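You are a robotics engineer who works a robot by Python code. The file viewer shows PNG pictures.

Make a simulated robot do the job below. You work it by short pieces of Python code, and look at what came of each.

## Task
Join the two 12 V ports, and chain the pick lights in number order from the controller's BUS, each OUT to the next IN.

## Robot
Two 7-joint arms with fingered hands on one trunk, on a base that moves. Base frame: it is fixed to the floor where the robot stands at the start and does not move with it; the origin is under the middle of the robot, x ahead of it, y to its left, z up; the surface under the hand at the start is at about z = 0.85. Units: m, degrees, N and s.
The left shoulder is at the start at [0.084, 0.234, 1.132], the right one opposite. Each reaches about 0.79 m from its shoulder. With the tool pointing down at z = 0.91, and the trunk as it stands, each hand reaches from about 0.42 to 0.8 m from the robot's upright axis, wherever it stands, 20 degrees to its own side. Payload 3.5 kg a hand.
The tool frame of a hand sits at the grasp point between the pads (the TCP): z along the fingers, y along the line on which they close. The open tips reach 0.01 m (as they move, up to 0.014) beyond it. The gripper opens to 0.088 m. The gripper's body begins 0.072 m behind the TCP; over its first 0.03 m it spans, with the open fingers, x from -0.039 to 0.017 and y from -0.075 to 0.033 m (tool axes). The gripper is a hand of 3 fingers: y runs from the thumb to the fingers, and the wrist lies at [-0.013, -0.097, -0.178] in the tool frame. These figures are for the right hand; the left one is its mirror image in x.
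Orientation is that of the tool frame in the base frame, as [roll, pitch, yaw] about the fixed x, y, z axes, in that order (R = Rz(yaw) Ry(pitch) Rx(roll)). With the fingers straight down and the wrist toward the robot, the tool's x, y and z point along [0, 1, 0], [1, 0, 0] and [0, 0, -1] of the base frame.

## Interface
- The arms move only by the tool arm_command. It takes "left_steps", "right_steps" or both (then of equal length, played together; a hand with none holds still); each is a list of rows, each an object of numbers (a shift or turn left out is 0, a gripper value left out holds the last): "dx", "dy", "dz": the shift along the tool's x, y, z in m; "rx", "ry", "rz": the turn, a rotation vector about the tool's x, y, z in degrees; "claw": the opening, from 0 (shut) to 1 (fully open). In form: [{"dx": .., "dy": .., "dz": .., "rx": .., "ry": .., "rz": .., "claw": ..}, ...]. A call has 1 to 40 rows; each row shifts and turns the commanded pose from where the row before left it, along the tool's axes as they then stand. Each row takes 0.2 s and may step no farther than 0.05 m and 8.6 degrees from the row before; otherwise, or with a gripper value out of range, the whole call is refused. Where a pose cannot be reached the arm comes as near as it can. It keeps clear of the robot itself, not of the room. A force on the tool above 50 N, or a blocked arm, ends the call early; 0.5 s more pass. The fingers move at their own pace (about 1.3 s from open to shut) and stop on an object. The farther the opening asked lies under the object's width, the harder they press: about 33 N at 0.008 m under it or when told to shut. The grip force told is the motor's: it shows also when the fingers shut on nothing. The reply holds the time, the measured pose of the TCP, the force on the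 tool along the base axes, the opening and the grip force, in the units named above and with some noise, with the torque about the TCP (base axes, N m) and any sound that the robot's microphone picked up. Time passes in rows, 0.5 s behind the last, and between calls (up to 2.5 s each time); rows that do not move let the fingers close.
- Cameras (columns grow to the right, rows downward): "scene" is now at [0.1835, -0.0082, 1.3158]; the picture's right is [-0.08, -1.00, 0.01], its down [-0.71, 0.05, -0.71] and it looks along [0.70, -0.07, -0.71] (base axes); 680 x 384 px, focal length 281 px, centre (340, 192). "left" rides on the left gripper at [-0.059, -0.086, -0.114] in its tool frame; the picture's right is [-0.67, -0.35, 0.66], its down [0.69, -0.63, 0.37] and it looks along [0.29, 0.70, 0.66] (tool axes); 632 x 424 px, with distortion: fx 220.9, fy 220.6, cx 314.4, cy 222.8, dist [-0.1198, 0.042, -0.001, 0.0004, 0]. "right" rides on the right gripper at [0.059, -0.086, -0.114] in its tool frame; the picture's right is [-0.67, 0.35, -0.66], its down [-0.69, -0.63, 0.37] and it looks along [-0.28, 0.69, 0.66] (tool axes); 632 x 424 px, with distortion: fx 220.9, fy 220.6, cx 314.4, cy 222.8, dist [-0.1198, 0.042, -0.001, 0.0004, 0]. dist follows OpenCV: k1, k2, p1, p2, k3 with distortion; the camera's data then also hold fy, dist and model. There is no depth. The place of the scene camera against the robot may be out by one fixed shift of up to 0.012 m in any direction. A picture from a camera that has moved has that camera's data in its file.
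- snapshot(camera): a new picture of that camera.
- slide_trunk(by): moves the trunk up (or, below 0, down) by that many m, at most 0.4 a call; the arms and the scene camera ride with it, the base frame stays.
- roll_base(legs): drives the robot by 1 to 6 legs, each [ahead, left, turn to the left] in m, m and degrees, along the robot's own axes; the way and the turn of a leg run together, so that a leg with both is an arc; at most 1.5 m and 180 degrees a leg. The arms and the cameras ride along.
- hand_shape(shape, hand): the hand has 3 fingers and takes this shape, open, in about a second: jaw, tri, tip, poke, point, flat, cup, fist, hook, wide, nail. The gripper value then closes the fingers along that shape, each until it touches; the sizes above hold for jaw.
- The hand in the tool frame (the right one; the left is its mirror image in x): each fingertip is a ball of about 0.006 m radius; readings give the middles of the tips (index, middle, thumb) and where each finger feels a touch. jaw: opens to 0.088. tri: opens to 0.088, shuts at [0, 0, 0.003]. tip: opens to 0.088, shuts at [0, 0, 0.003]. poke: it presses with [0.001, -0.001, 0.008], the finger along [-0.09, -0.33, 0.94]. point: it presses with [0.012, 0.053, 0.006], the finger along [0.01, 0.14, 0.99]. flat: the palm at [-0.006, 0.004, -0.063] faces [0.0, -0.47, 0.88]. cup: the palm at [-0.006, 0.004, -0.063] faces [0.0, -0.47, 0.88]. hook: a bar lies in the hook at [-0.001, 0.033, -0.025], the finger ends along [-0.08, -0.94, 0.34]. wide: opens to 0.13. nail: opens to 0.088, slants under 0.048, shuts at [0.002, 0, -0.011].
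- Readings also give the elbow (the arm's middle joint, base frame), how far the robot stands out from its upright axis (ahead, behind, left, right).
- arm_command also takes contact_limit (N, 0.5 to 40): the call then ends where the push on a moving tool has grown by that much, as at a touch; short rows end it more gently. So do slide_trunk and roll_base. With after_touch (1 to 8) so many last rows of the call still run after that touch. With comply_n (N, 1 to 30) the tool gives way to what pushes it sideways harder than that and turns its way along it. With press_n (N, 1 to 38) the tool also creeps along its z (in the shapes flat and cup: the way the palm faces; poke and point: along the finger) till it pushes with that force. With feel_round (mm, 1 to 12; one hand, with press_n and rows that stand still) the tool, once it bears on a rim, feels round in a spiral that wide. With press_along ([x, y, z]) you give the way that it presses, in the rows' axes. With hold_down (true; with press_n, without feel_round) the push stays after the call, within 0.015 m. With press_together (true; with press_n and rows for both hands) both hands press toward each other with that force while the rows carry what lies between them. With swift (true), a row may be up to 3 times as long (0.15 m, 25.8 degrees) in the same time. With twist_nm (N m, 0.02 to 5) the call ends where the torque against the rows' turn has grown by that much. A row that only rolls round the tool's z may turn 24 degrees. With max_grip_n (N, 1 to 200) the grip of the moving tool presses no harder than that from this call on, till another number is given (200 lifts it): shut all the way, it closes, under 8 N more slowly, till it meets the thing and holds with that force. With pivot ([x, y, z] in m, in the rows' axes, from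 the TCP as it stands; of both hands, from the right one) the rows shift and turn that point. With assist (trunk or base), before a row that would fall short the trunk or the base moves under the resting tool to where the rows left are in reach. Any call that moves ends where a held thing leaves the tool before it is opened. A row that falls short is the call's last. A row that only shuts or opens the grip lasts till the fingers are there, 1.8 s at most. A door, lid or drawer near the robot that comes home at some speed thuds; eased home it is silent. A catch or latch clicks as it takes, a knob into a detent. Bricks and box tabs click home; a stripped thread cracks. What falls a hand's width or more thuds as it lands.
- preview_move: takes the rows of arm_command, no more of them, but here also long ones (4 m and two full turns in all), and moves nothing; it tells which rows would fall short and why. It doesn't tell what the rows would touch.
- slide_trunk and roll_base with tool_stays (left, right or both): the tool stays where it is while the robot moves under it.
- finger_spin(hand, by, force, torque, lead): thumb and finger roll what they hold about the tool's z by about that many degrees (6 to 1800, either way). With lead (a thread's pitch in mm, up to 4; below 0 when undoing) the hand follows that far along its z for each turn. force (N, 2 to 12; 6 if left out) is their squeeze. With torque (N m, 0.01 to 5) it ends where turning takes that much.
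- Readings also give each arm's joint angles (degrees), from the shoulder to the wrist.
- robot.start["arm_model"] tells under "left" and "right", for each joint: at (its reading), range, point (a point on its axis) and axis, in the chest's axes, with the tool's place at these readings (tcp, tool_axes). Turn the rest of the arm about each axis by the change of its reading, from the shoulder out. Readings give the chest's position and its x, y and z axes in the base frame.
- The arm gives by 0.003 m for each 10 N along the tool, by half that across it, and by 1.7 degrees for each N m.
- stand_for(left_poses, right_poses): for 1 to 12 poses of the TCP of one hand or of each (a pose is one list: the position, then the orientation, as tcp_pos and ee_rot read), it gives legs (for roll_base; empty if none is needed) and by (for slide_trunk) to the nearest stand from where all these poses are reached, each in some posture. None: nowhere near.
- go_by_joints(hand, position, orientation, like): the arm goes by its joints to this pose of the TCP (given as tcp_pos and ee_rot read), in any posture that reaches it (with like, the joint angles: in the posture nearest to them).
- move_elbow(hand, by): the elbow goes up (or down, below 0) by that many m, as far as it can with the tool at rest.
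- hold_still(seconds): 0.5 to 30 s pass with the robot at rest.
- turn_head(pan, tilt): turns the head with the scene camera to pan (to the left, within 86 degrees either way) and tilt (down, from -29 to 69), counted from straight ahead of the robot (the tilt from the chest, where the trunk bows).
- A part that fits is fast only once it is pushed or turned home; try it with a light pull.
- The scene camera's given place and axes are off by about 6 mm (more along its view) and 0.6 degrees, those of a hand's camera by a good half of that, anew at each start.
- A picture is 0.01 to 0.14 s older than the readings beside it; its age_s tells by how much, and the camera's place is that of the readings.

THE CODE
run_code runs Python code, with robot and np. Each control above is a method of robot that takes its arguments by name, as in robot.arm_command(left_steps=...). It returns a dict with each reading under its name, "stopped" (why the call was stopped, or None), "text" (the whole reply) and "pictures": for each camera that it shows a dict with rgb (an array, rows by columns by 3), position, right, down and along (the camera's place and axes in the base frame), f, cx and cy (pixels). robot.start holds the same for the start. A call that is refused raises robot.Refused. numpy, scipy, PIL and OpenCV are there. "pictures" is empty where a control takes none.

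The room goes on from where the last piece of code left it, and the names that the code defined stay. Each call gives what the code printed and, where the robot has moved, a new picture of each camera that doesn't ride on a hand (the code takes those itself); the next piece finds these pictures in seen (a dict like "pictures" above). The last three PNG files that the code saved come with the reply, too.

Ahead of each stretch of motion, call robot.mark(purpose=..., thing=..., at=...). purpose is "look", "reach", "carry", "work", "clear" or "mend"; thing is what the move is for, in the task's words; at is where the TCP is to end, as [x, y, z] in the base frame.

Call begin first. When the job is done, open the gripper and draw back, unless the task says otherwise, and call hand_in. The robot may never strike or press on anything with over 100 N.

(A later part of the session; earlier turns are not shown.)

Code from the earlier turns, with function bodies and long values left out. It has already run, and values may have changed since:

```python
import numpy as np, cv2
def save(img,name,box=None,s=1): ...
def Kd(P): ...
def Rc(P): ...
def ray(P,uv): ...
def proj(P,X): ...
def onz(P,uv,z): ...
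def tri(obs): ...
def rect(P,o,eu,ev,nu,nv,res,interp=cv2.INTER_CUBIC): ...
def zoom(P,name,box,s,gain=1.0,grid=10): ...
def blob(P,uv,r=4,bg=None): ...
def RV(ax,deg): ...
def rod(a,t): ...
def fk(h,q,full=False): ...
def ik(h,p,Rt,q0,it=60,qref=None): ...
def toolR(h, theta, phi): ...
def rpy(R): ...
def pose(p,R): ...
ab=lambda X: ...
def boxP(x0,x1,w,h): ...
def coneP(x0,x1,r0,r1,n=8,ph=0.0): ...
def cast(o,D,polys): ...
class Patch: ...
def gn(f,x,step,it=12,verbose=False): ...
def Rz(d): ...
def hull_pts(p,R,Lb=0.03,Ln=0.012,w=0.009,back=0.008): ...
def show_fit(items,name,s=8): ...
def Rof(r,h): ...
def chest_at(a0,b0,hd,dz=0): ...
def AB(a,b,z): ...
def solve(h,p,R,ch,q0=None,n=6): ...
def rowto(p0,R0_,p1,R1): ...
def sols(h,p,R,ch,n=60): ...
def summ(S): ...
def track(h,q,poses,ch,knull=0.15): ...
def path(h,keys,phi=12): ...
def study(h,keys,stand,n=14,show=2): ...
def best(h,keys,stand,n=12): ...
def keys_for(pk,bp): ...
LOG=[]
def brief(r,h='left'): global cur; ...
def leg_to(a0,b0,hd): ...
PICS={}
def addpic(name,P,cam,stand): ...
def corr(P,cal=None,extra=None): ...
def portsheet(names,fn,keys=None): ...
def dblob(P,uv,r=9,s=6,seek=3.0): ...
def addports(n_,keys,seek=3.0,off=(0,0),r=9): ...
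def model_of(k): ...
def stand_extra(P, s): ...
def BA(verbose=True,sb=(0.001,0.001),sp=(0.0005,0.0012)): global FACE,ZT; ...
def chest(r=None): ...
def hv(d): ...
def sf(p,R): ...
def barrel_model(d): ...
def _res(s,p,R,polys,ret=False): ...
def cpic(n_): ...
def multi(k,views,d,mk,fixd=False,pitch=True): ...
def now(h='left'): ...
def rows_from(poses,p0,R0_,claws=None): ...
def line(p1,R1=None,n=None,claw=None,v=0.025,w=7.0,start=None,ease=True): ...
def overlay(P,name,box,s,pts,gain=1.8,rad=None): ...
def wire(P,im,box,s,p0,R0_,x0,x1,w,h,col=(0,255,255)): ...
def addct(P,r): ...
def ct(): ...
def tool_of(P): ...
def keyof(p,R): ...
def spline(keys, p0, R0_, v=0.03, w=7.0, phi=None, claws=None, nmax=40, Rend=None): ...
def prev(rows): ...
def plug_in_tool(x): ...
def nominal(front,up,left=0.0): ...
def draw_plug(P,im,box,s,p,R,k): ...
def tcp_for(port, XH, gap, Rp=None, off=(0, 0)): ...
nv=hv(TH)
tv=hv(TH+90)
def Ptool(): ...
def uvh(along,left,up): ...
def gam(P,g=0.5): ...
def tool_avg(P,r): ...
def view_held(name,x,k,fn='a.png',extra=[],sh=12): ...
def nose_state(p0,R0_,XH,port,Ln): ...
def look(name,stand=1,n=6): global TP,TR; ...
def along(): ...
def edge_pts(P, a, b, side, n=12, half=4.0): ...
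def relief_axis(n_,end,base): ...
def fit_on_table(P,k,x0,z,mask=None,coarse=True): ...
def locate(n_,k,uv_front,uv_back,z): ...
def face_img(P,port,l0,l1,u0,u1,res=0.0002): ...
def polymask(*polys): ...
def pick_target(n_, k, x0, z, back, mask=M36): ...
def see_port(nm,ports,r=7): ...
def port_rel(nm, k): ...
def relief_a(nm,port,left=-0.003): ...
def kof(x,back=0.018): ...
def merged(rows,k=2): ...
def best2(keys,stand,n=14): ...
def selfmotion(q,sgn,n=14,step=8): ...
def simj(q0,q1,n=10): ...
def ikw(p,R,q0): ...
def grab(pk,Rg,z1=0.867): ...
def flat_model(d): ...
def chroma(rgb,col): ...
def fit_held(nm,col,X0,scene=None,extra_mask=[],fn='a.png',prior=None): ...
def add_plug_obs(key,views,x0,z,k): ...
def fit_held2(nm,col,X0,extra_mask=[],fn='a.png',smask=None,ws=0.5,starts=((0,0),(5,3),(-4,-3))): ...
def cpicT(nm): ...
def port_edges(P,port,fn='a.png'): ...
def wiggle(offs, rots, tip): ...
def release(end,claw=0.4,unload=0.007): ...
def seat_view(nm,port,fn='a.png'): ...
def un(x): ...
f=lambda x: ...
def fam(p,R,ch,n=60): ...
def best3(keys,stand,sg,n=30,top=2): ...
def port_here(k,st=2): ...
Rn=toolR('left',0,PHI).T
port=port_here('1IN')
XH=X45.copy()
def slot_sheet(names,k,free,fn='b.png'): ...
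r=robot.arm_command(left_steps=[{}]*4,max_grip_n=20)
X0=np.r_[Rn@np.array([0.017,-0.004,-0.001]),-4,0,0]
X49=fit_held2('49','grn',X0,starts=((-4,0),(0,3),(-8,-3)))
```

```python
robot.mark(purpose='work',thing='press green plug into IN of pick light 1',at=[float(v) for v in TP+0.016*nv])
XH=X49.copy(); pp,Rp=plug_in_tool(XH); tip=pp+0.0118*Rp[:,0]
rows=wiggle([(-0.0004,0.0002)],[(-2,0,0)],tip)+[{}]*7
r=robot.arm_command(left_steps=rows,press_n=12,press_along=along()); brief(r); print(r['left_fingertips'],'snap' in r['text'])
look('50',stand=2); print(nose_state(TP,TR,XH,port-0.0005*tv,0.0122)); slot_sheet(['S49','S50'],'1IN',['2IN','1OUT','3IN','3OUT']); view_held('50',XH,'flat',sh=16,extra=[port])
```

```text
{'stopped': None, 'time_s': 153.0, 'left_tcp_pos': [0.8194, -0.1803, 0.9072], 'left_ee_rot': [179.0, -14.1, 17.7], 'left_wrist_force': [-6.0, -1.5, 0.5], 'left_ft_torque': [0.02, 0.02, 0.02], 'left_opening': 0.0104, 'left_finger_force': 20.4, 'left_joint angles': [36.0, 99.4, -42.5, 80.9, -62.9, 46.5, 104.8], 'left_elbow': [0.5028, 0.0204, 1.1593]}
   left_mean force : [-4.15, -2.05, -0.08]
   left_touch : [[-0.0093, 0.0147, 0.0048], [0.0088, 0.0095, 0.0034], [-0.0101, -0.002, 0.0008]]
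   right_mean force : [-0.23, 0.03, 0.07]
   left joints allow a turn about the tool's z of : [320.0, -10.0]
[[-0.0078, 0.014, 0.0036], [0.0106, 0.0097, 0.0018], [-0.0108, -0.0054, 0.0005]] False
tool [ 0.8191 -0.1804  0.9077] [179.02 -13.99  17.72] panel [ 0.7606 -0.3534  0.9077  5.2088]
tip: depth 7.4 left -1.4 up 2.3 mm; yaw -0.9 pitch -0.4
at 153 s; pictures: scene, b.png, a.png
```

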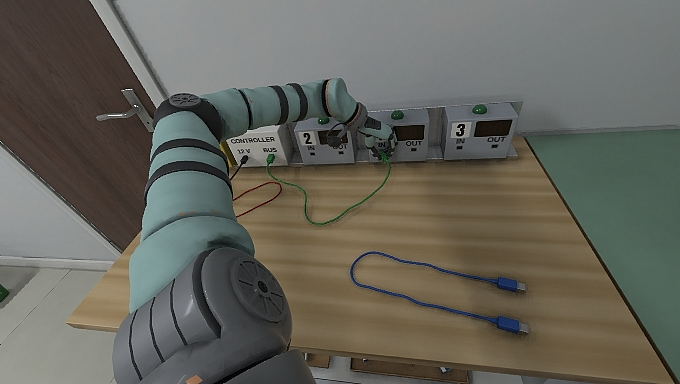

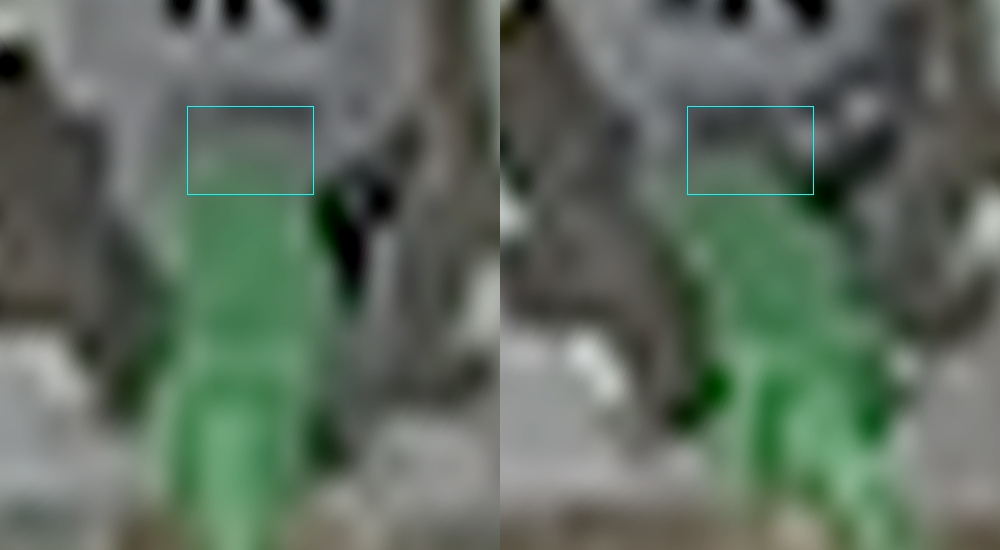

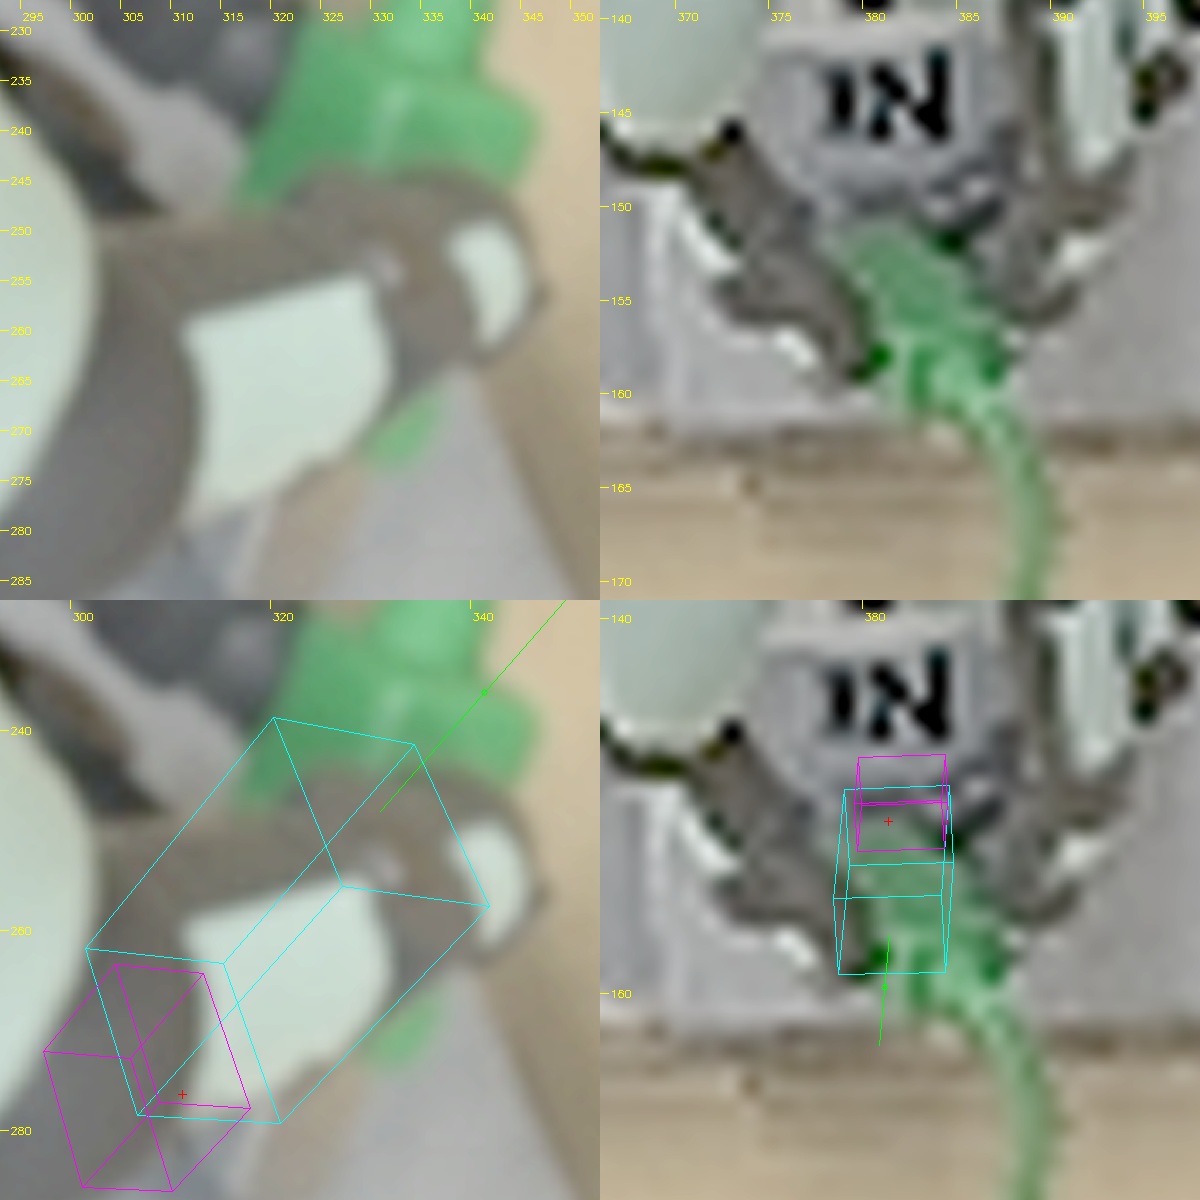

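```python
robot.mark(purpose='mend',thing='grip on the green plug',at=[float(v) for v in TP-0.016*nv])
r=robot.arm_command(left_steps=line(TP-0.018*nv,TR,n=3,start=(TP,TR),ease=False)+[{}]*3,max_grip_n=5); brief(r); print(r['left_fingertips'])
look('51',stand=2); slot_sheet(['S51'],'1IN',['2IN','1OUT','3IN','3OUT']); view_held('51',XH,'flat',sh=16,extra=[port])
```

```text
{'stopped': None, 'time_s': 154.4, 'left_tcp_pos': [0.8046, -0.1836, 0.9061], 'left_ee_rot': [178.8, -14.0, 17.8], 'left_wrist_force': [0.0, 0.6, 0.3], 'left_ft_torque': [-0.01, -0.02, 0.0], 'left_opening': 0.0128, 'left_finger_force': 5.0, 'left_joint angles': [33.0, 102.7, -42.3, 86.4, -60.1, 41.7, 107.3], 'left_elbow': [0.4915, 0.022, 1.1692]}
   left_mean force : [-0.39, -0.07, -0.15]
   left_touch : [[-0.0053, 0.0109, 0.0028], [0.0104, 0.011, 0.0033], [-0.004, -0.0046, 0.0017]]
   right_mean force : [0.15, 0.04, 0.05]
   left joints allow a turn about the tool's z of : [320.0, -10.0]
[[-0.0051, 0.0118, 0.0029], [0.0096, 0.0129, 0.0027], [-0.0041, -0.01, 0.0017]]
tool [ 0.8041 -0.1834  0.9064] [178.85 -13.98  17.82] panel [ 0.7453 -0.3532  0.9064  5.3113]
at 154 s; pictures: scene, b.png, a.png
```

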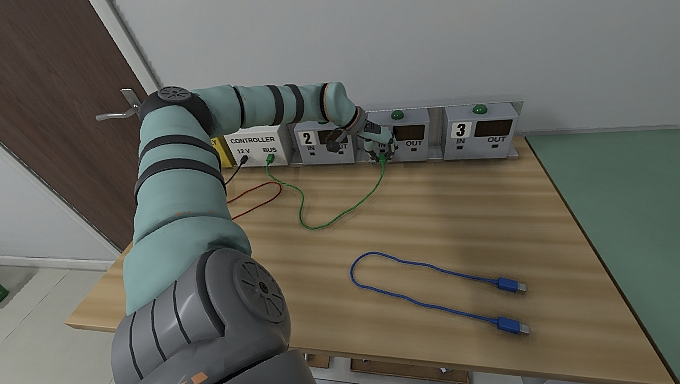

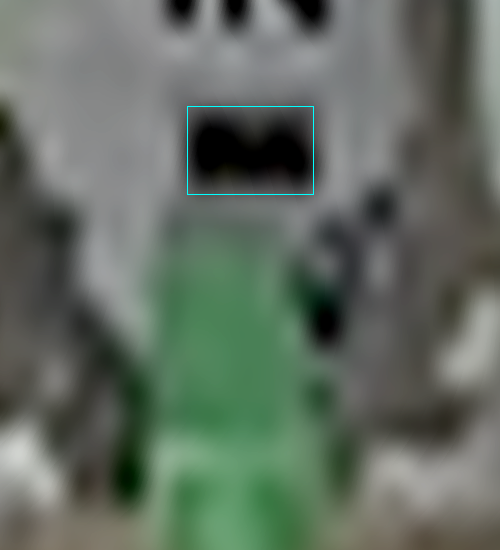

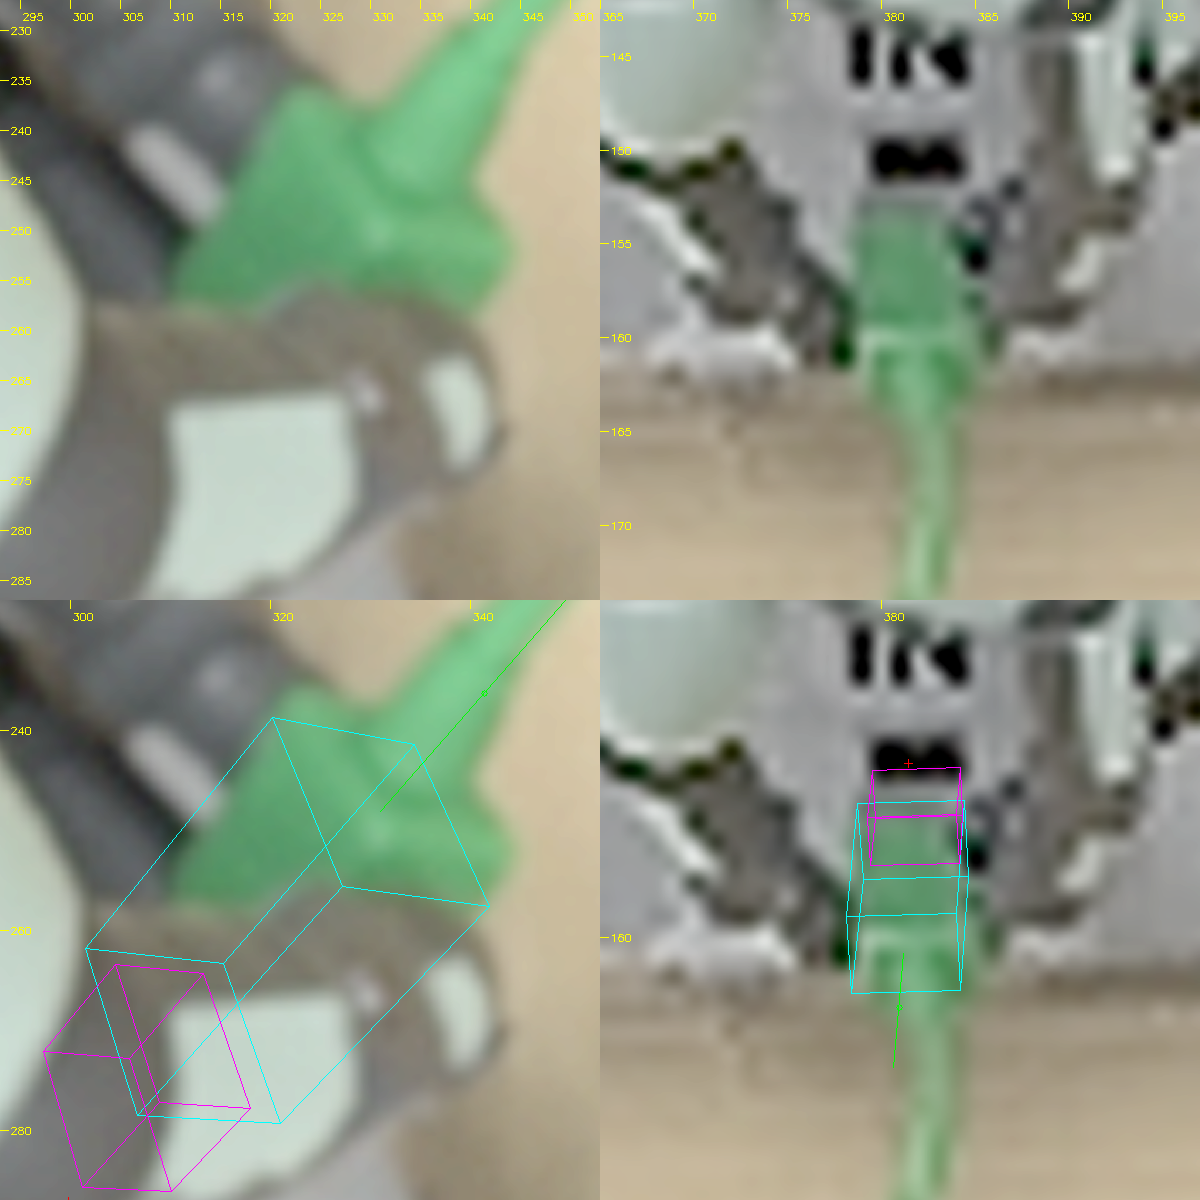

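```python
r=robot.arm_command(left_steps=[{}]*3,max_grip_n=2); brief(r); print(r['left_fingertips'])
look('52',stand=2); slot_sheet(['S52'],'1IN',['2IN','1OUT','3IN','3OUT']); view_held('52',XH,'flat',sh=16,extra=[port])
```

```text
{'stopped': None, 'time_s': 155.4, 'left_tcp_pos': [0.8046, -0.1835, 0.906], 'left_ee_rot': [178.9, -14.0, 17.8], 'left_wrist_force': [0.6, -0.2, 0.2], 'left_ft_torque': [0.02, -0.02, -0.01], 'left_opening': 0.01, 'left_finger_force': 1.9, 'left_joint angles': [33.0, 102.7, -42.3, 86.4, -60.1, 41.8, 107.2], 'left_elbow': [0.4915, 0.022, 1.1692]}
   left_mean force : [0.09, 0.19, -0.34]
   left_touch : [[-0.005, 0.0114, 0.0041], [0.0097, 0.0111, 0.0038], [-0.0033, -0.0053, 0.0029]]
   right_mean force : [-0.32, -0.03, 0.22]
   left joints allow a turn about the tool's z of : [320.0, -10.0]
[[-0.0052, 0.0124, 0.004], [0.0094, 0.0137, 0.0023], [-0.0021, -0.011, 0.0029]]
tool [ 0.8041 -0.1833  0.9064] [178.91 -13.98  17.82] panel [ 0.7453 -0.3531  0.9064  5.313 ]
at 156 s; pictures: scene, b.png, a.png
```

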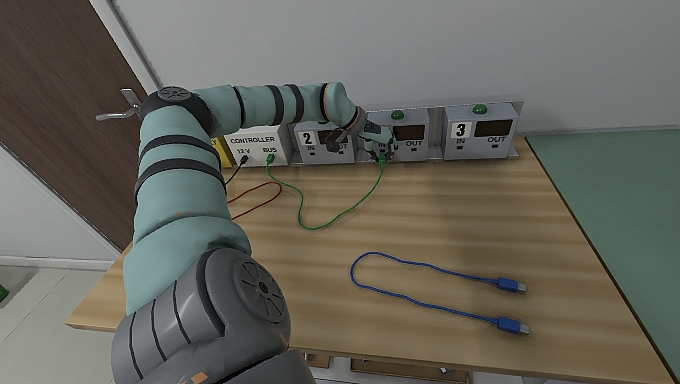

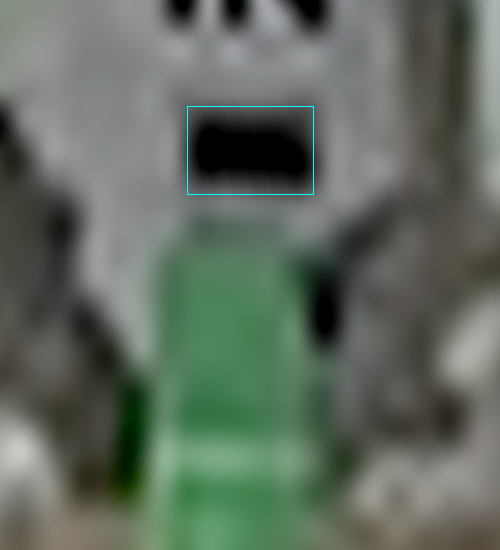

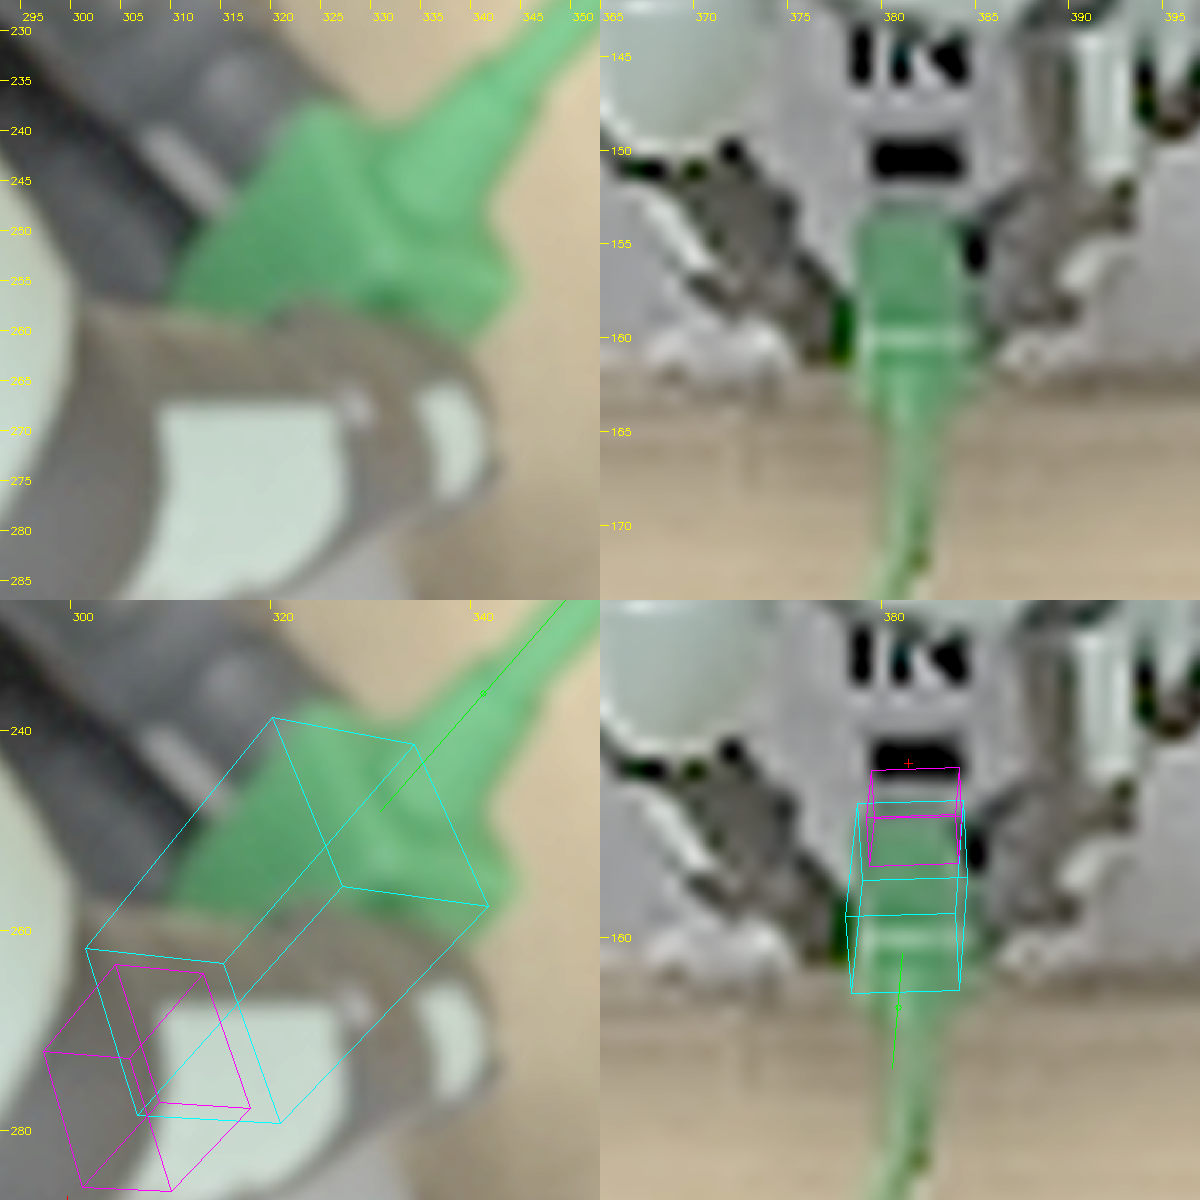

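```python
r=robot.arm_command(left_steps=[{}]*4,max_grip_n=25); brief(r); print(r['left_fingertips'])
look('53',stand=2); slot_sheet(['S53'],'1IN',['2IN','1OUT','3IN','3OUT'])
X0=np.r_[Rn@np.array([0.015,-0.003,-0.002]),-2,0,0]
X53=fit_held2('53','grn',X0,starts=((-2,0),(2,3),(-6,-3)),fn='c.png'); print(nose_state(TP,TR,X53,port-0.0005*tv,0.0122)); view_held('53',X53,'flat',sh=16,extra=[port])
```

```text
{'stopped': None, 'time_s': 156.6, 'left_tcp_pos': [0.8046, -0.1835, 0.9061], 'left_ee_rot': [178.9, -14.0, 17.8], 'left_wrist_force': [0.5, -0.2, -0.4], 'left_ft_torque': [-0.01, -0.01, 0.03], 'left_opening': 0.0094, 'left_finger_force': 25.0, 'left_joint angles': [33.0, 102.7, -42.3, 86.4, -60.1, 41.7, 107.2], 'left_elbow': [0.4915, 0.022, 1.1692]}
   left_mean force : [0.0, -0.14, -0.09]
   left_touch : [[-0.0111, 0.012, 0.0032], [0.0102, 0.0124, 0.0077], [-0.0068, -0.0039, 0.0017]]
   right_mean force : [0.17, -0.09, 0.01]
   left joints allow a turn about the tool's z of : [320.0, -10.0]
[[-0.0115, 0.0106, 0.0025], [0.0095, 0.0124, 0.0029], [-0.0071, -0.007, 0.001]]
tool [ 0.8041 -0.1833  0.9064] [178.91 -13.98  17.82] panel [ 0.7453 -0.3531  0.9064  5.309 ]
  front [17.3 -4.4 -0.6] tip [28.6 -4.7 -0.2] ypr [ -1.5   1.7 -14.1] scene off [-0.3 -1.3 -2.3] 4.221
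  front [17.8 -5.1 -2.8] tip [29.1 -5.5 -3.2] ypr [ -1.9  -1.9 -12.2] scene off [ 1.2 -2.4  0.4] 4.155
  front [17.5 -5.6 -1.7] tip [28.8 -6.4 -1.8] ypr [-3.8 -0.4 -8.8] scene off [ 0.1 -0.8 -0.9] 4.211
tip: depth -6.7 left -2.0 up 0.2 mm; yaw 3.2 pitch 0.1
at 157 s; pictures: scene, b.png, c.png, a.png
```

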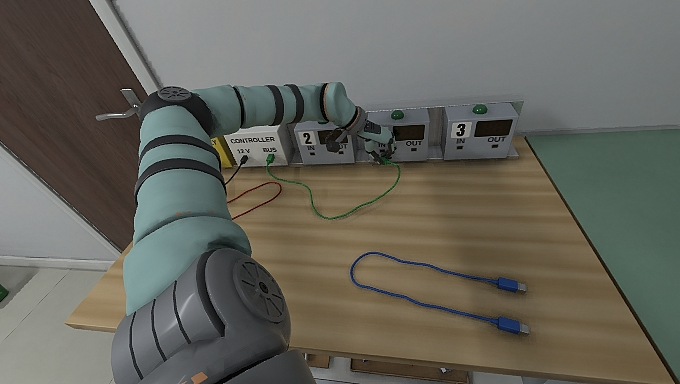

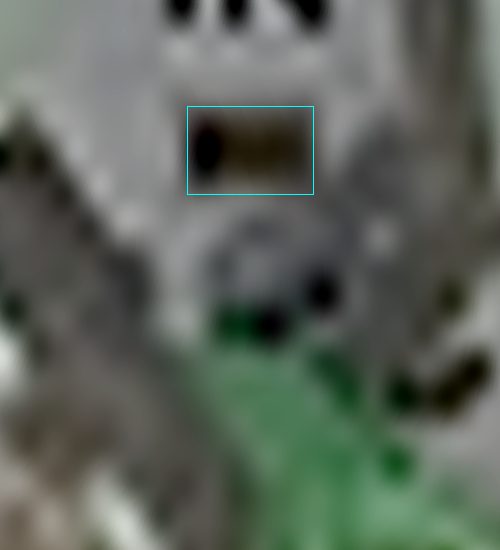

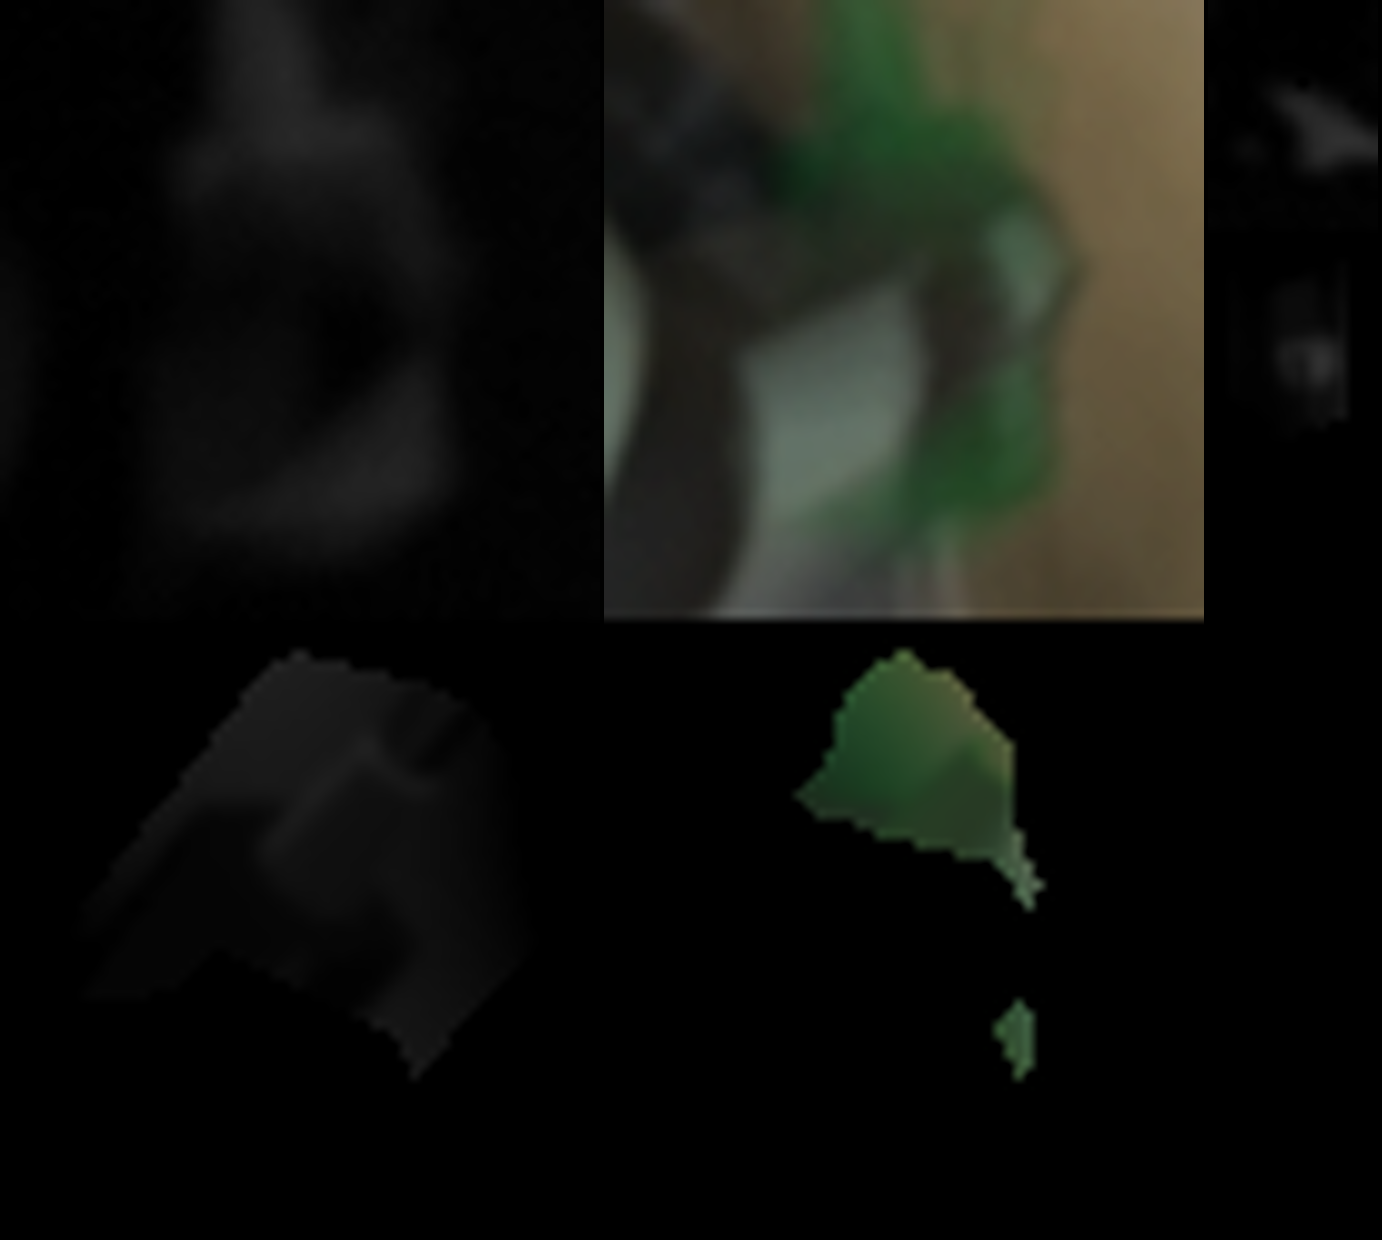

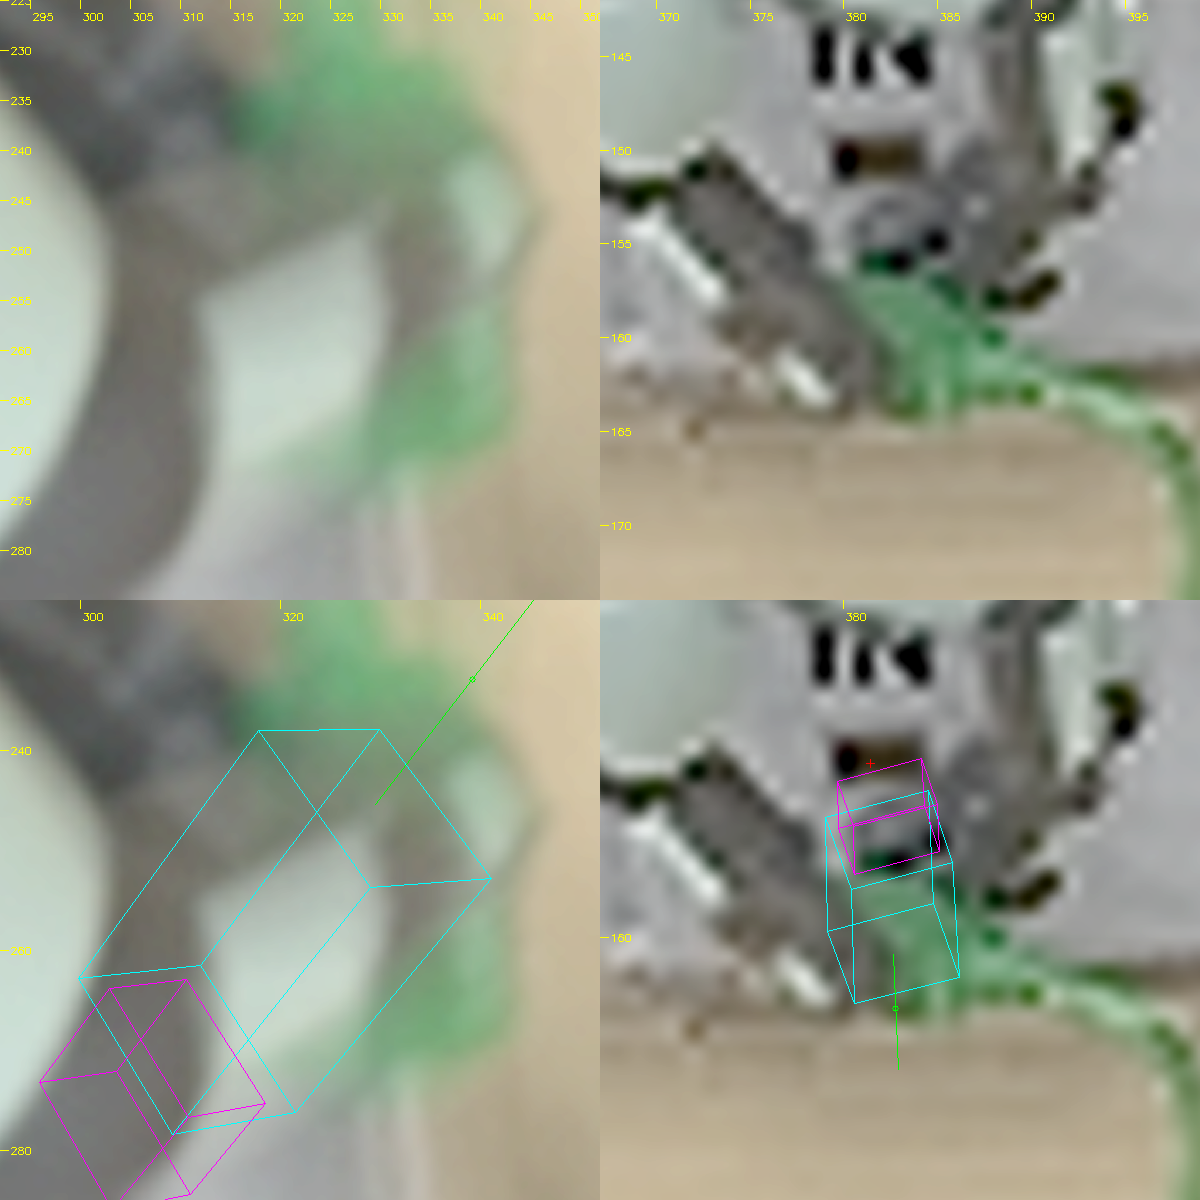

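```python
ke=(0.685,-0.345,0.870,-22)
robot.mark(purpose='mend',thing='set the green plug down to grip it anew',at=[float(v) for v in AB(ke[0],ke[1],0.862)])
rows=spline([(0.715,-0.349,0.893,-8),ke],TP,TR,v=0.02,w=6.0)
r=robot.arm_command(left_steps=rows,max_grip_n=6,contact_limit=4); brief(r); print(r['left_fingertips'])
look('54',stand=2); view_held('54',nominal(0.016,-0.002,-0.001),'flat',sh=20); save(gam(PICS['L54'],0.7)['rgb'],'b.png',s=2)
```

```text
{'stopped': None, 'time_s': 160.6, 'left_tcp_pos': [0.7425, -0.1883, 0.8714], 'left_ee_rot': [-180.0, -12.1, -9.7], 'left_wrist_force': [0.2, -0.5, 0.7], 'left_ft_torque': [0.01, -0.04, 0.0], 'left_opening': 0.0103, 'left_finger_force': 6.2, 'left_joint angles': [25.9, 101.6, -39.9, 87.6, -49.9, 56.3, 69.5], 'left_elbow': [0.4937, 0.026, 1.1608]}
   left_touch : [[-0.0051, 0.0109, 0.0022], [0.0087, 0.0095, 0.008], [-0.0031, -0.005, 0.0025]]
   left joints allow a turn about the tool's z of : [220.0, -150.0]
[[-0.0045, 0.0121, 0.0032], [0.0102, 0.0109, 0.0031], [-0.0034, -0.0074, 0.0027]]
tool [ 0.7422 -0.1885  0.8714] [179.97 -12.1   -9.73] panel [  0.6838  -0.3447   0.8714 -22.2405]
at 161 s; pictures: scene, a.png, b.png
```

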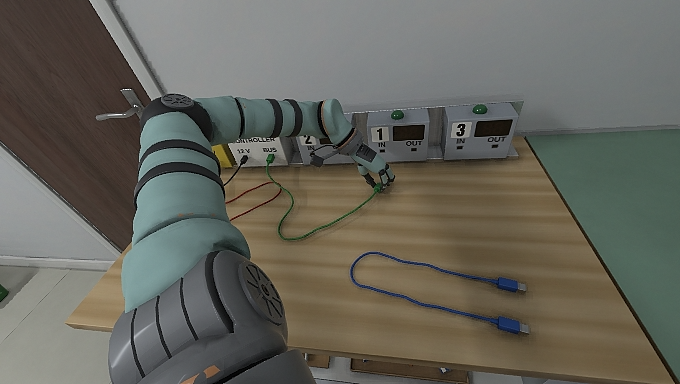

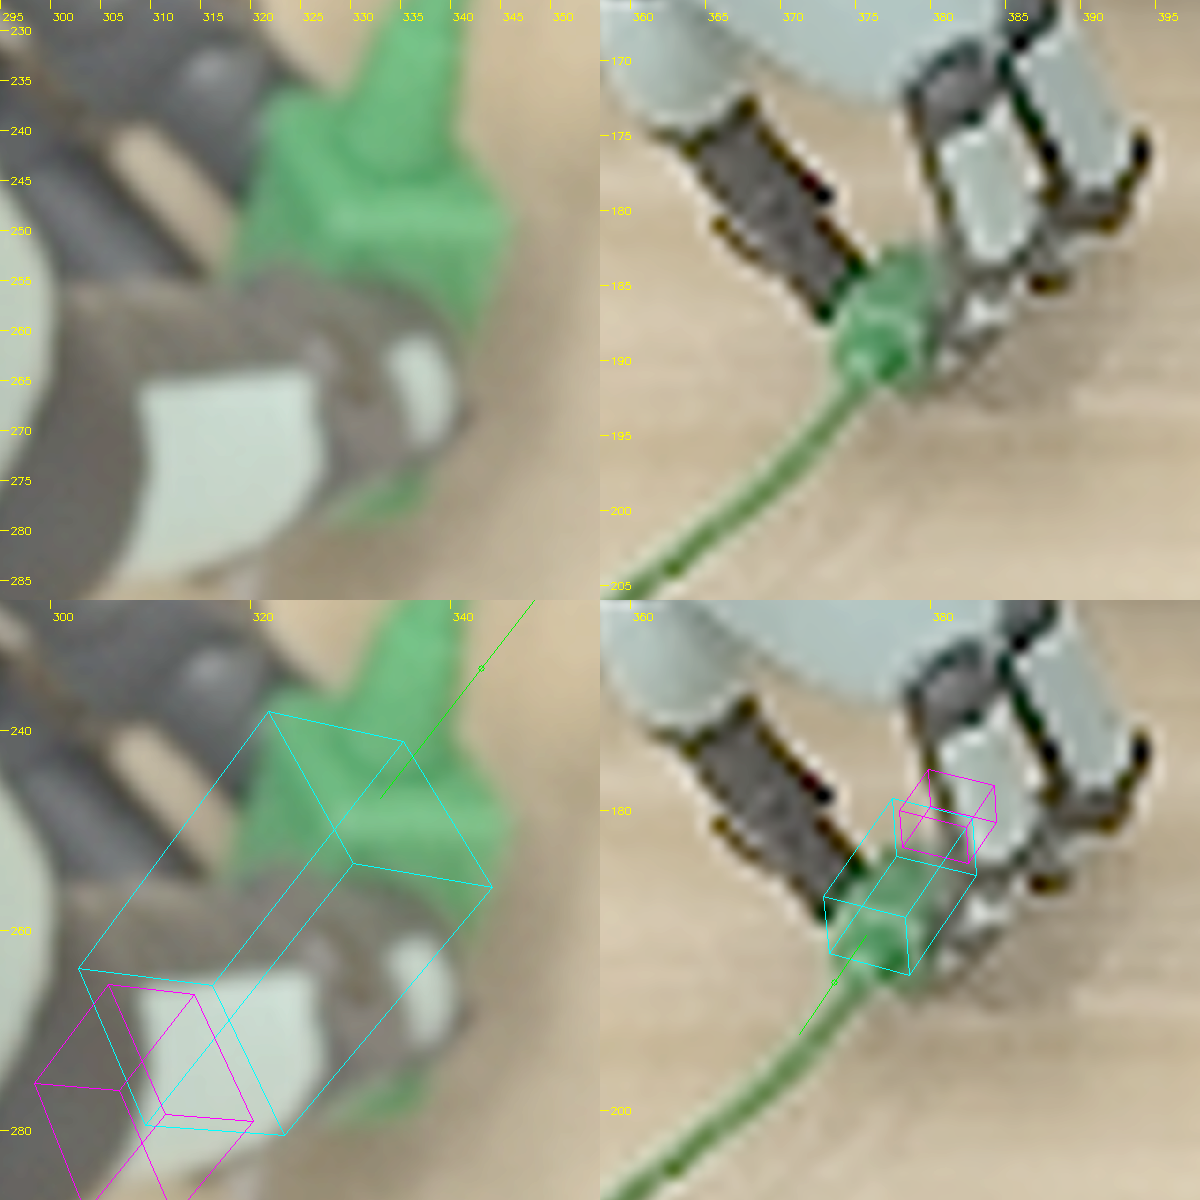

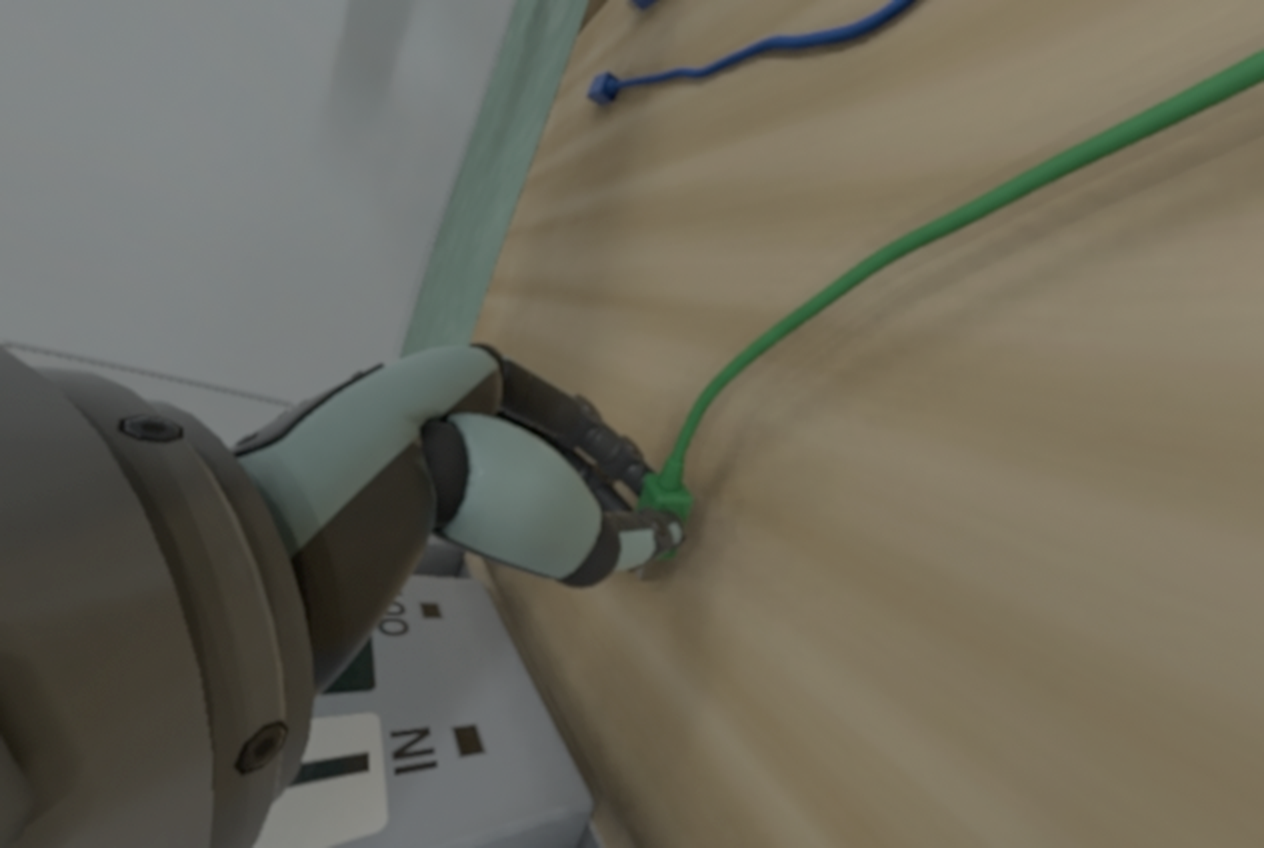

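```python
p2=np.r_[TP[:2],0.859]
rows=line(p2,TR,n=7,start=(TP,TR),ease=False)
up=TR.T@np.array([0,0,0.0015])
rows+=[dict(claw=0.2),dict(claw=0.28,dx=float(up[0]),dy=float(up[1]),dz=float(up[2])),dict(claw=0.35),dict(claw=0.4)]
r=robot.arm_command(left_steps=rows,contact_limit=3,after_touch=4); brief(r); print(r['left_fingertips'])
look('55',stand=2); view_held('55',nominal(0.016,-0.004,-0.001),'flat',sh=20); save(gam(PICS['L55'],0.7)['rgb'],'b.png',s=2)
print(ab(PICS['S55']['position']))
```

```text
{'stopped': None, 'time_s': 163.9, 'left_tcp_pos': [0.742, -0.1874, 0.871], 'left_ee_rot': [-180.0, -12.0, -9.7], 'left_wrist_force': [-0.2, -0.2, -0.5], 'left_ft_torque': [-0.02, -0.05, 0.01], 'left_opening': 0.0342, 'left_finger_force': 0.1, 'left_joint angles': [26.0, 101.5, -39.9, 87.4, -49.9, 56.6, 69.3], 'left_elbow': [0.4937, 0.026, 1.1608]}
   left_mean force : [0.4, -0.13, -0.03]
   right_mean force : [0.06, -0.12, 0.05]
   left joints allow a turn about the tool's z of : [220.0, -150.0]
   a touch in row 3; it went on from row 8 : 
[[-0.0036, 0.0233, 0.003], [0.0089, 0.0238, 0.0032], [-0.0001, -0.0246, 0.0021]]
tool [ 0.7422 -0.1877  0.8706] [-180.    -12.04   -9.75] panel [  0.6839  -0.344    0.8706 -22.2536]
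[ 0.1688 -0.3972  1.3169]
at 164 s; pictures: scene, a.png, b.png
```

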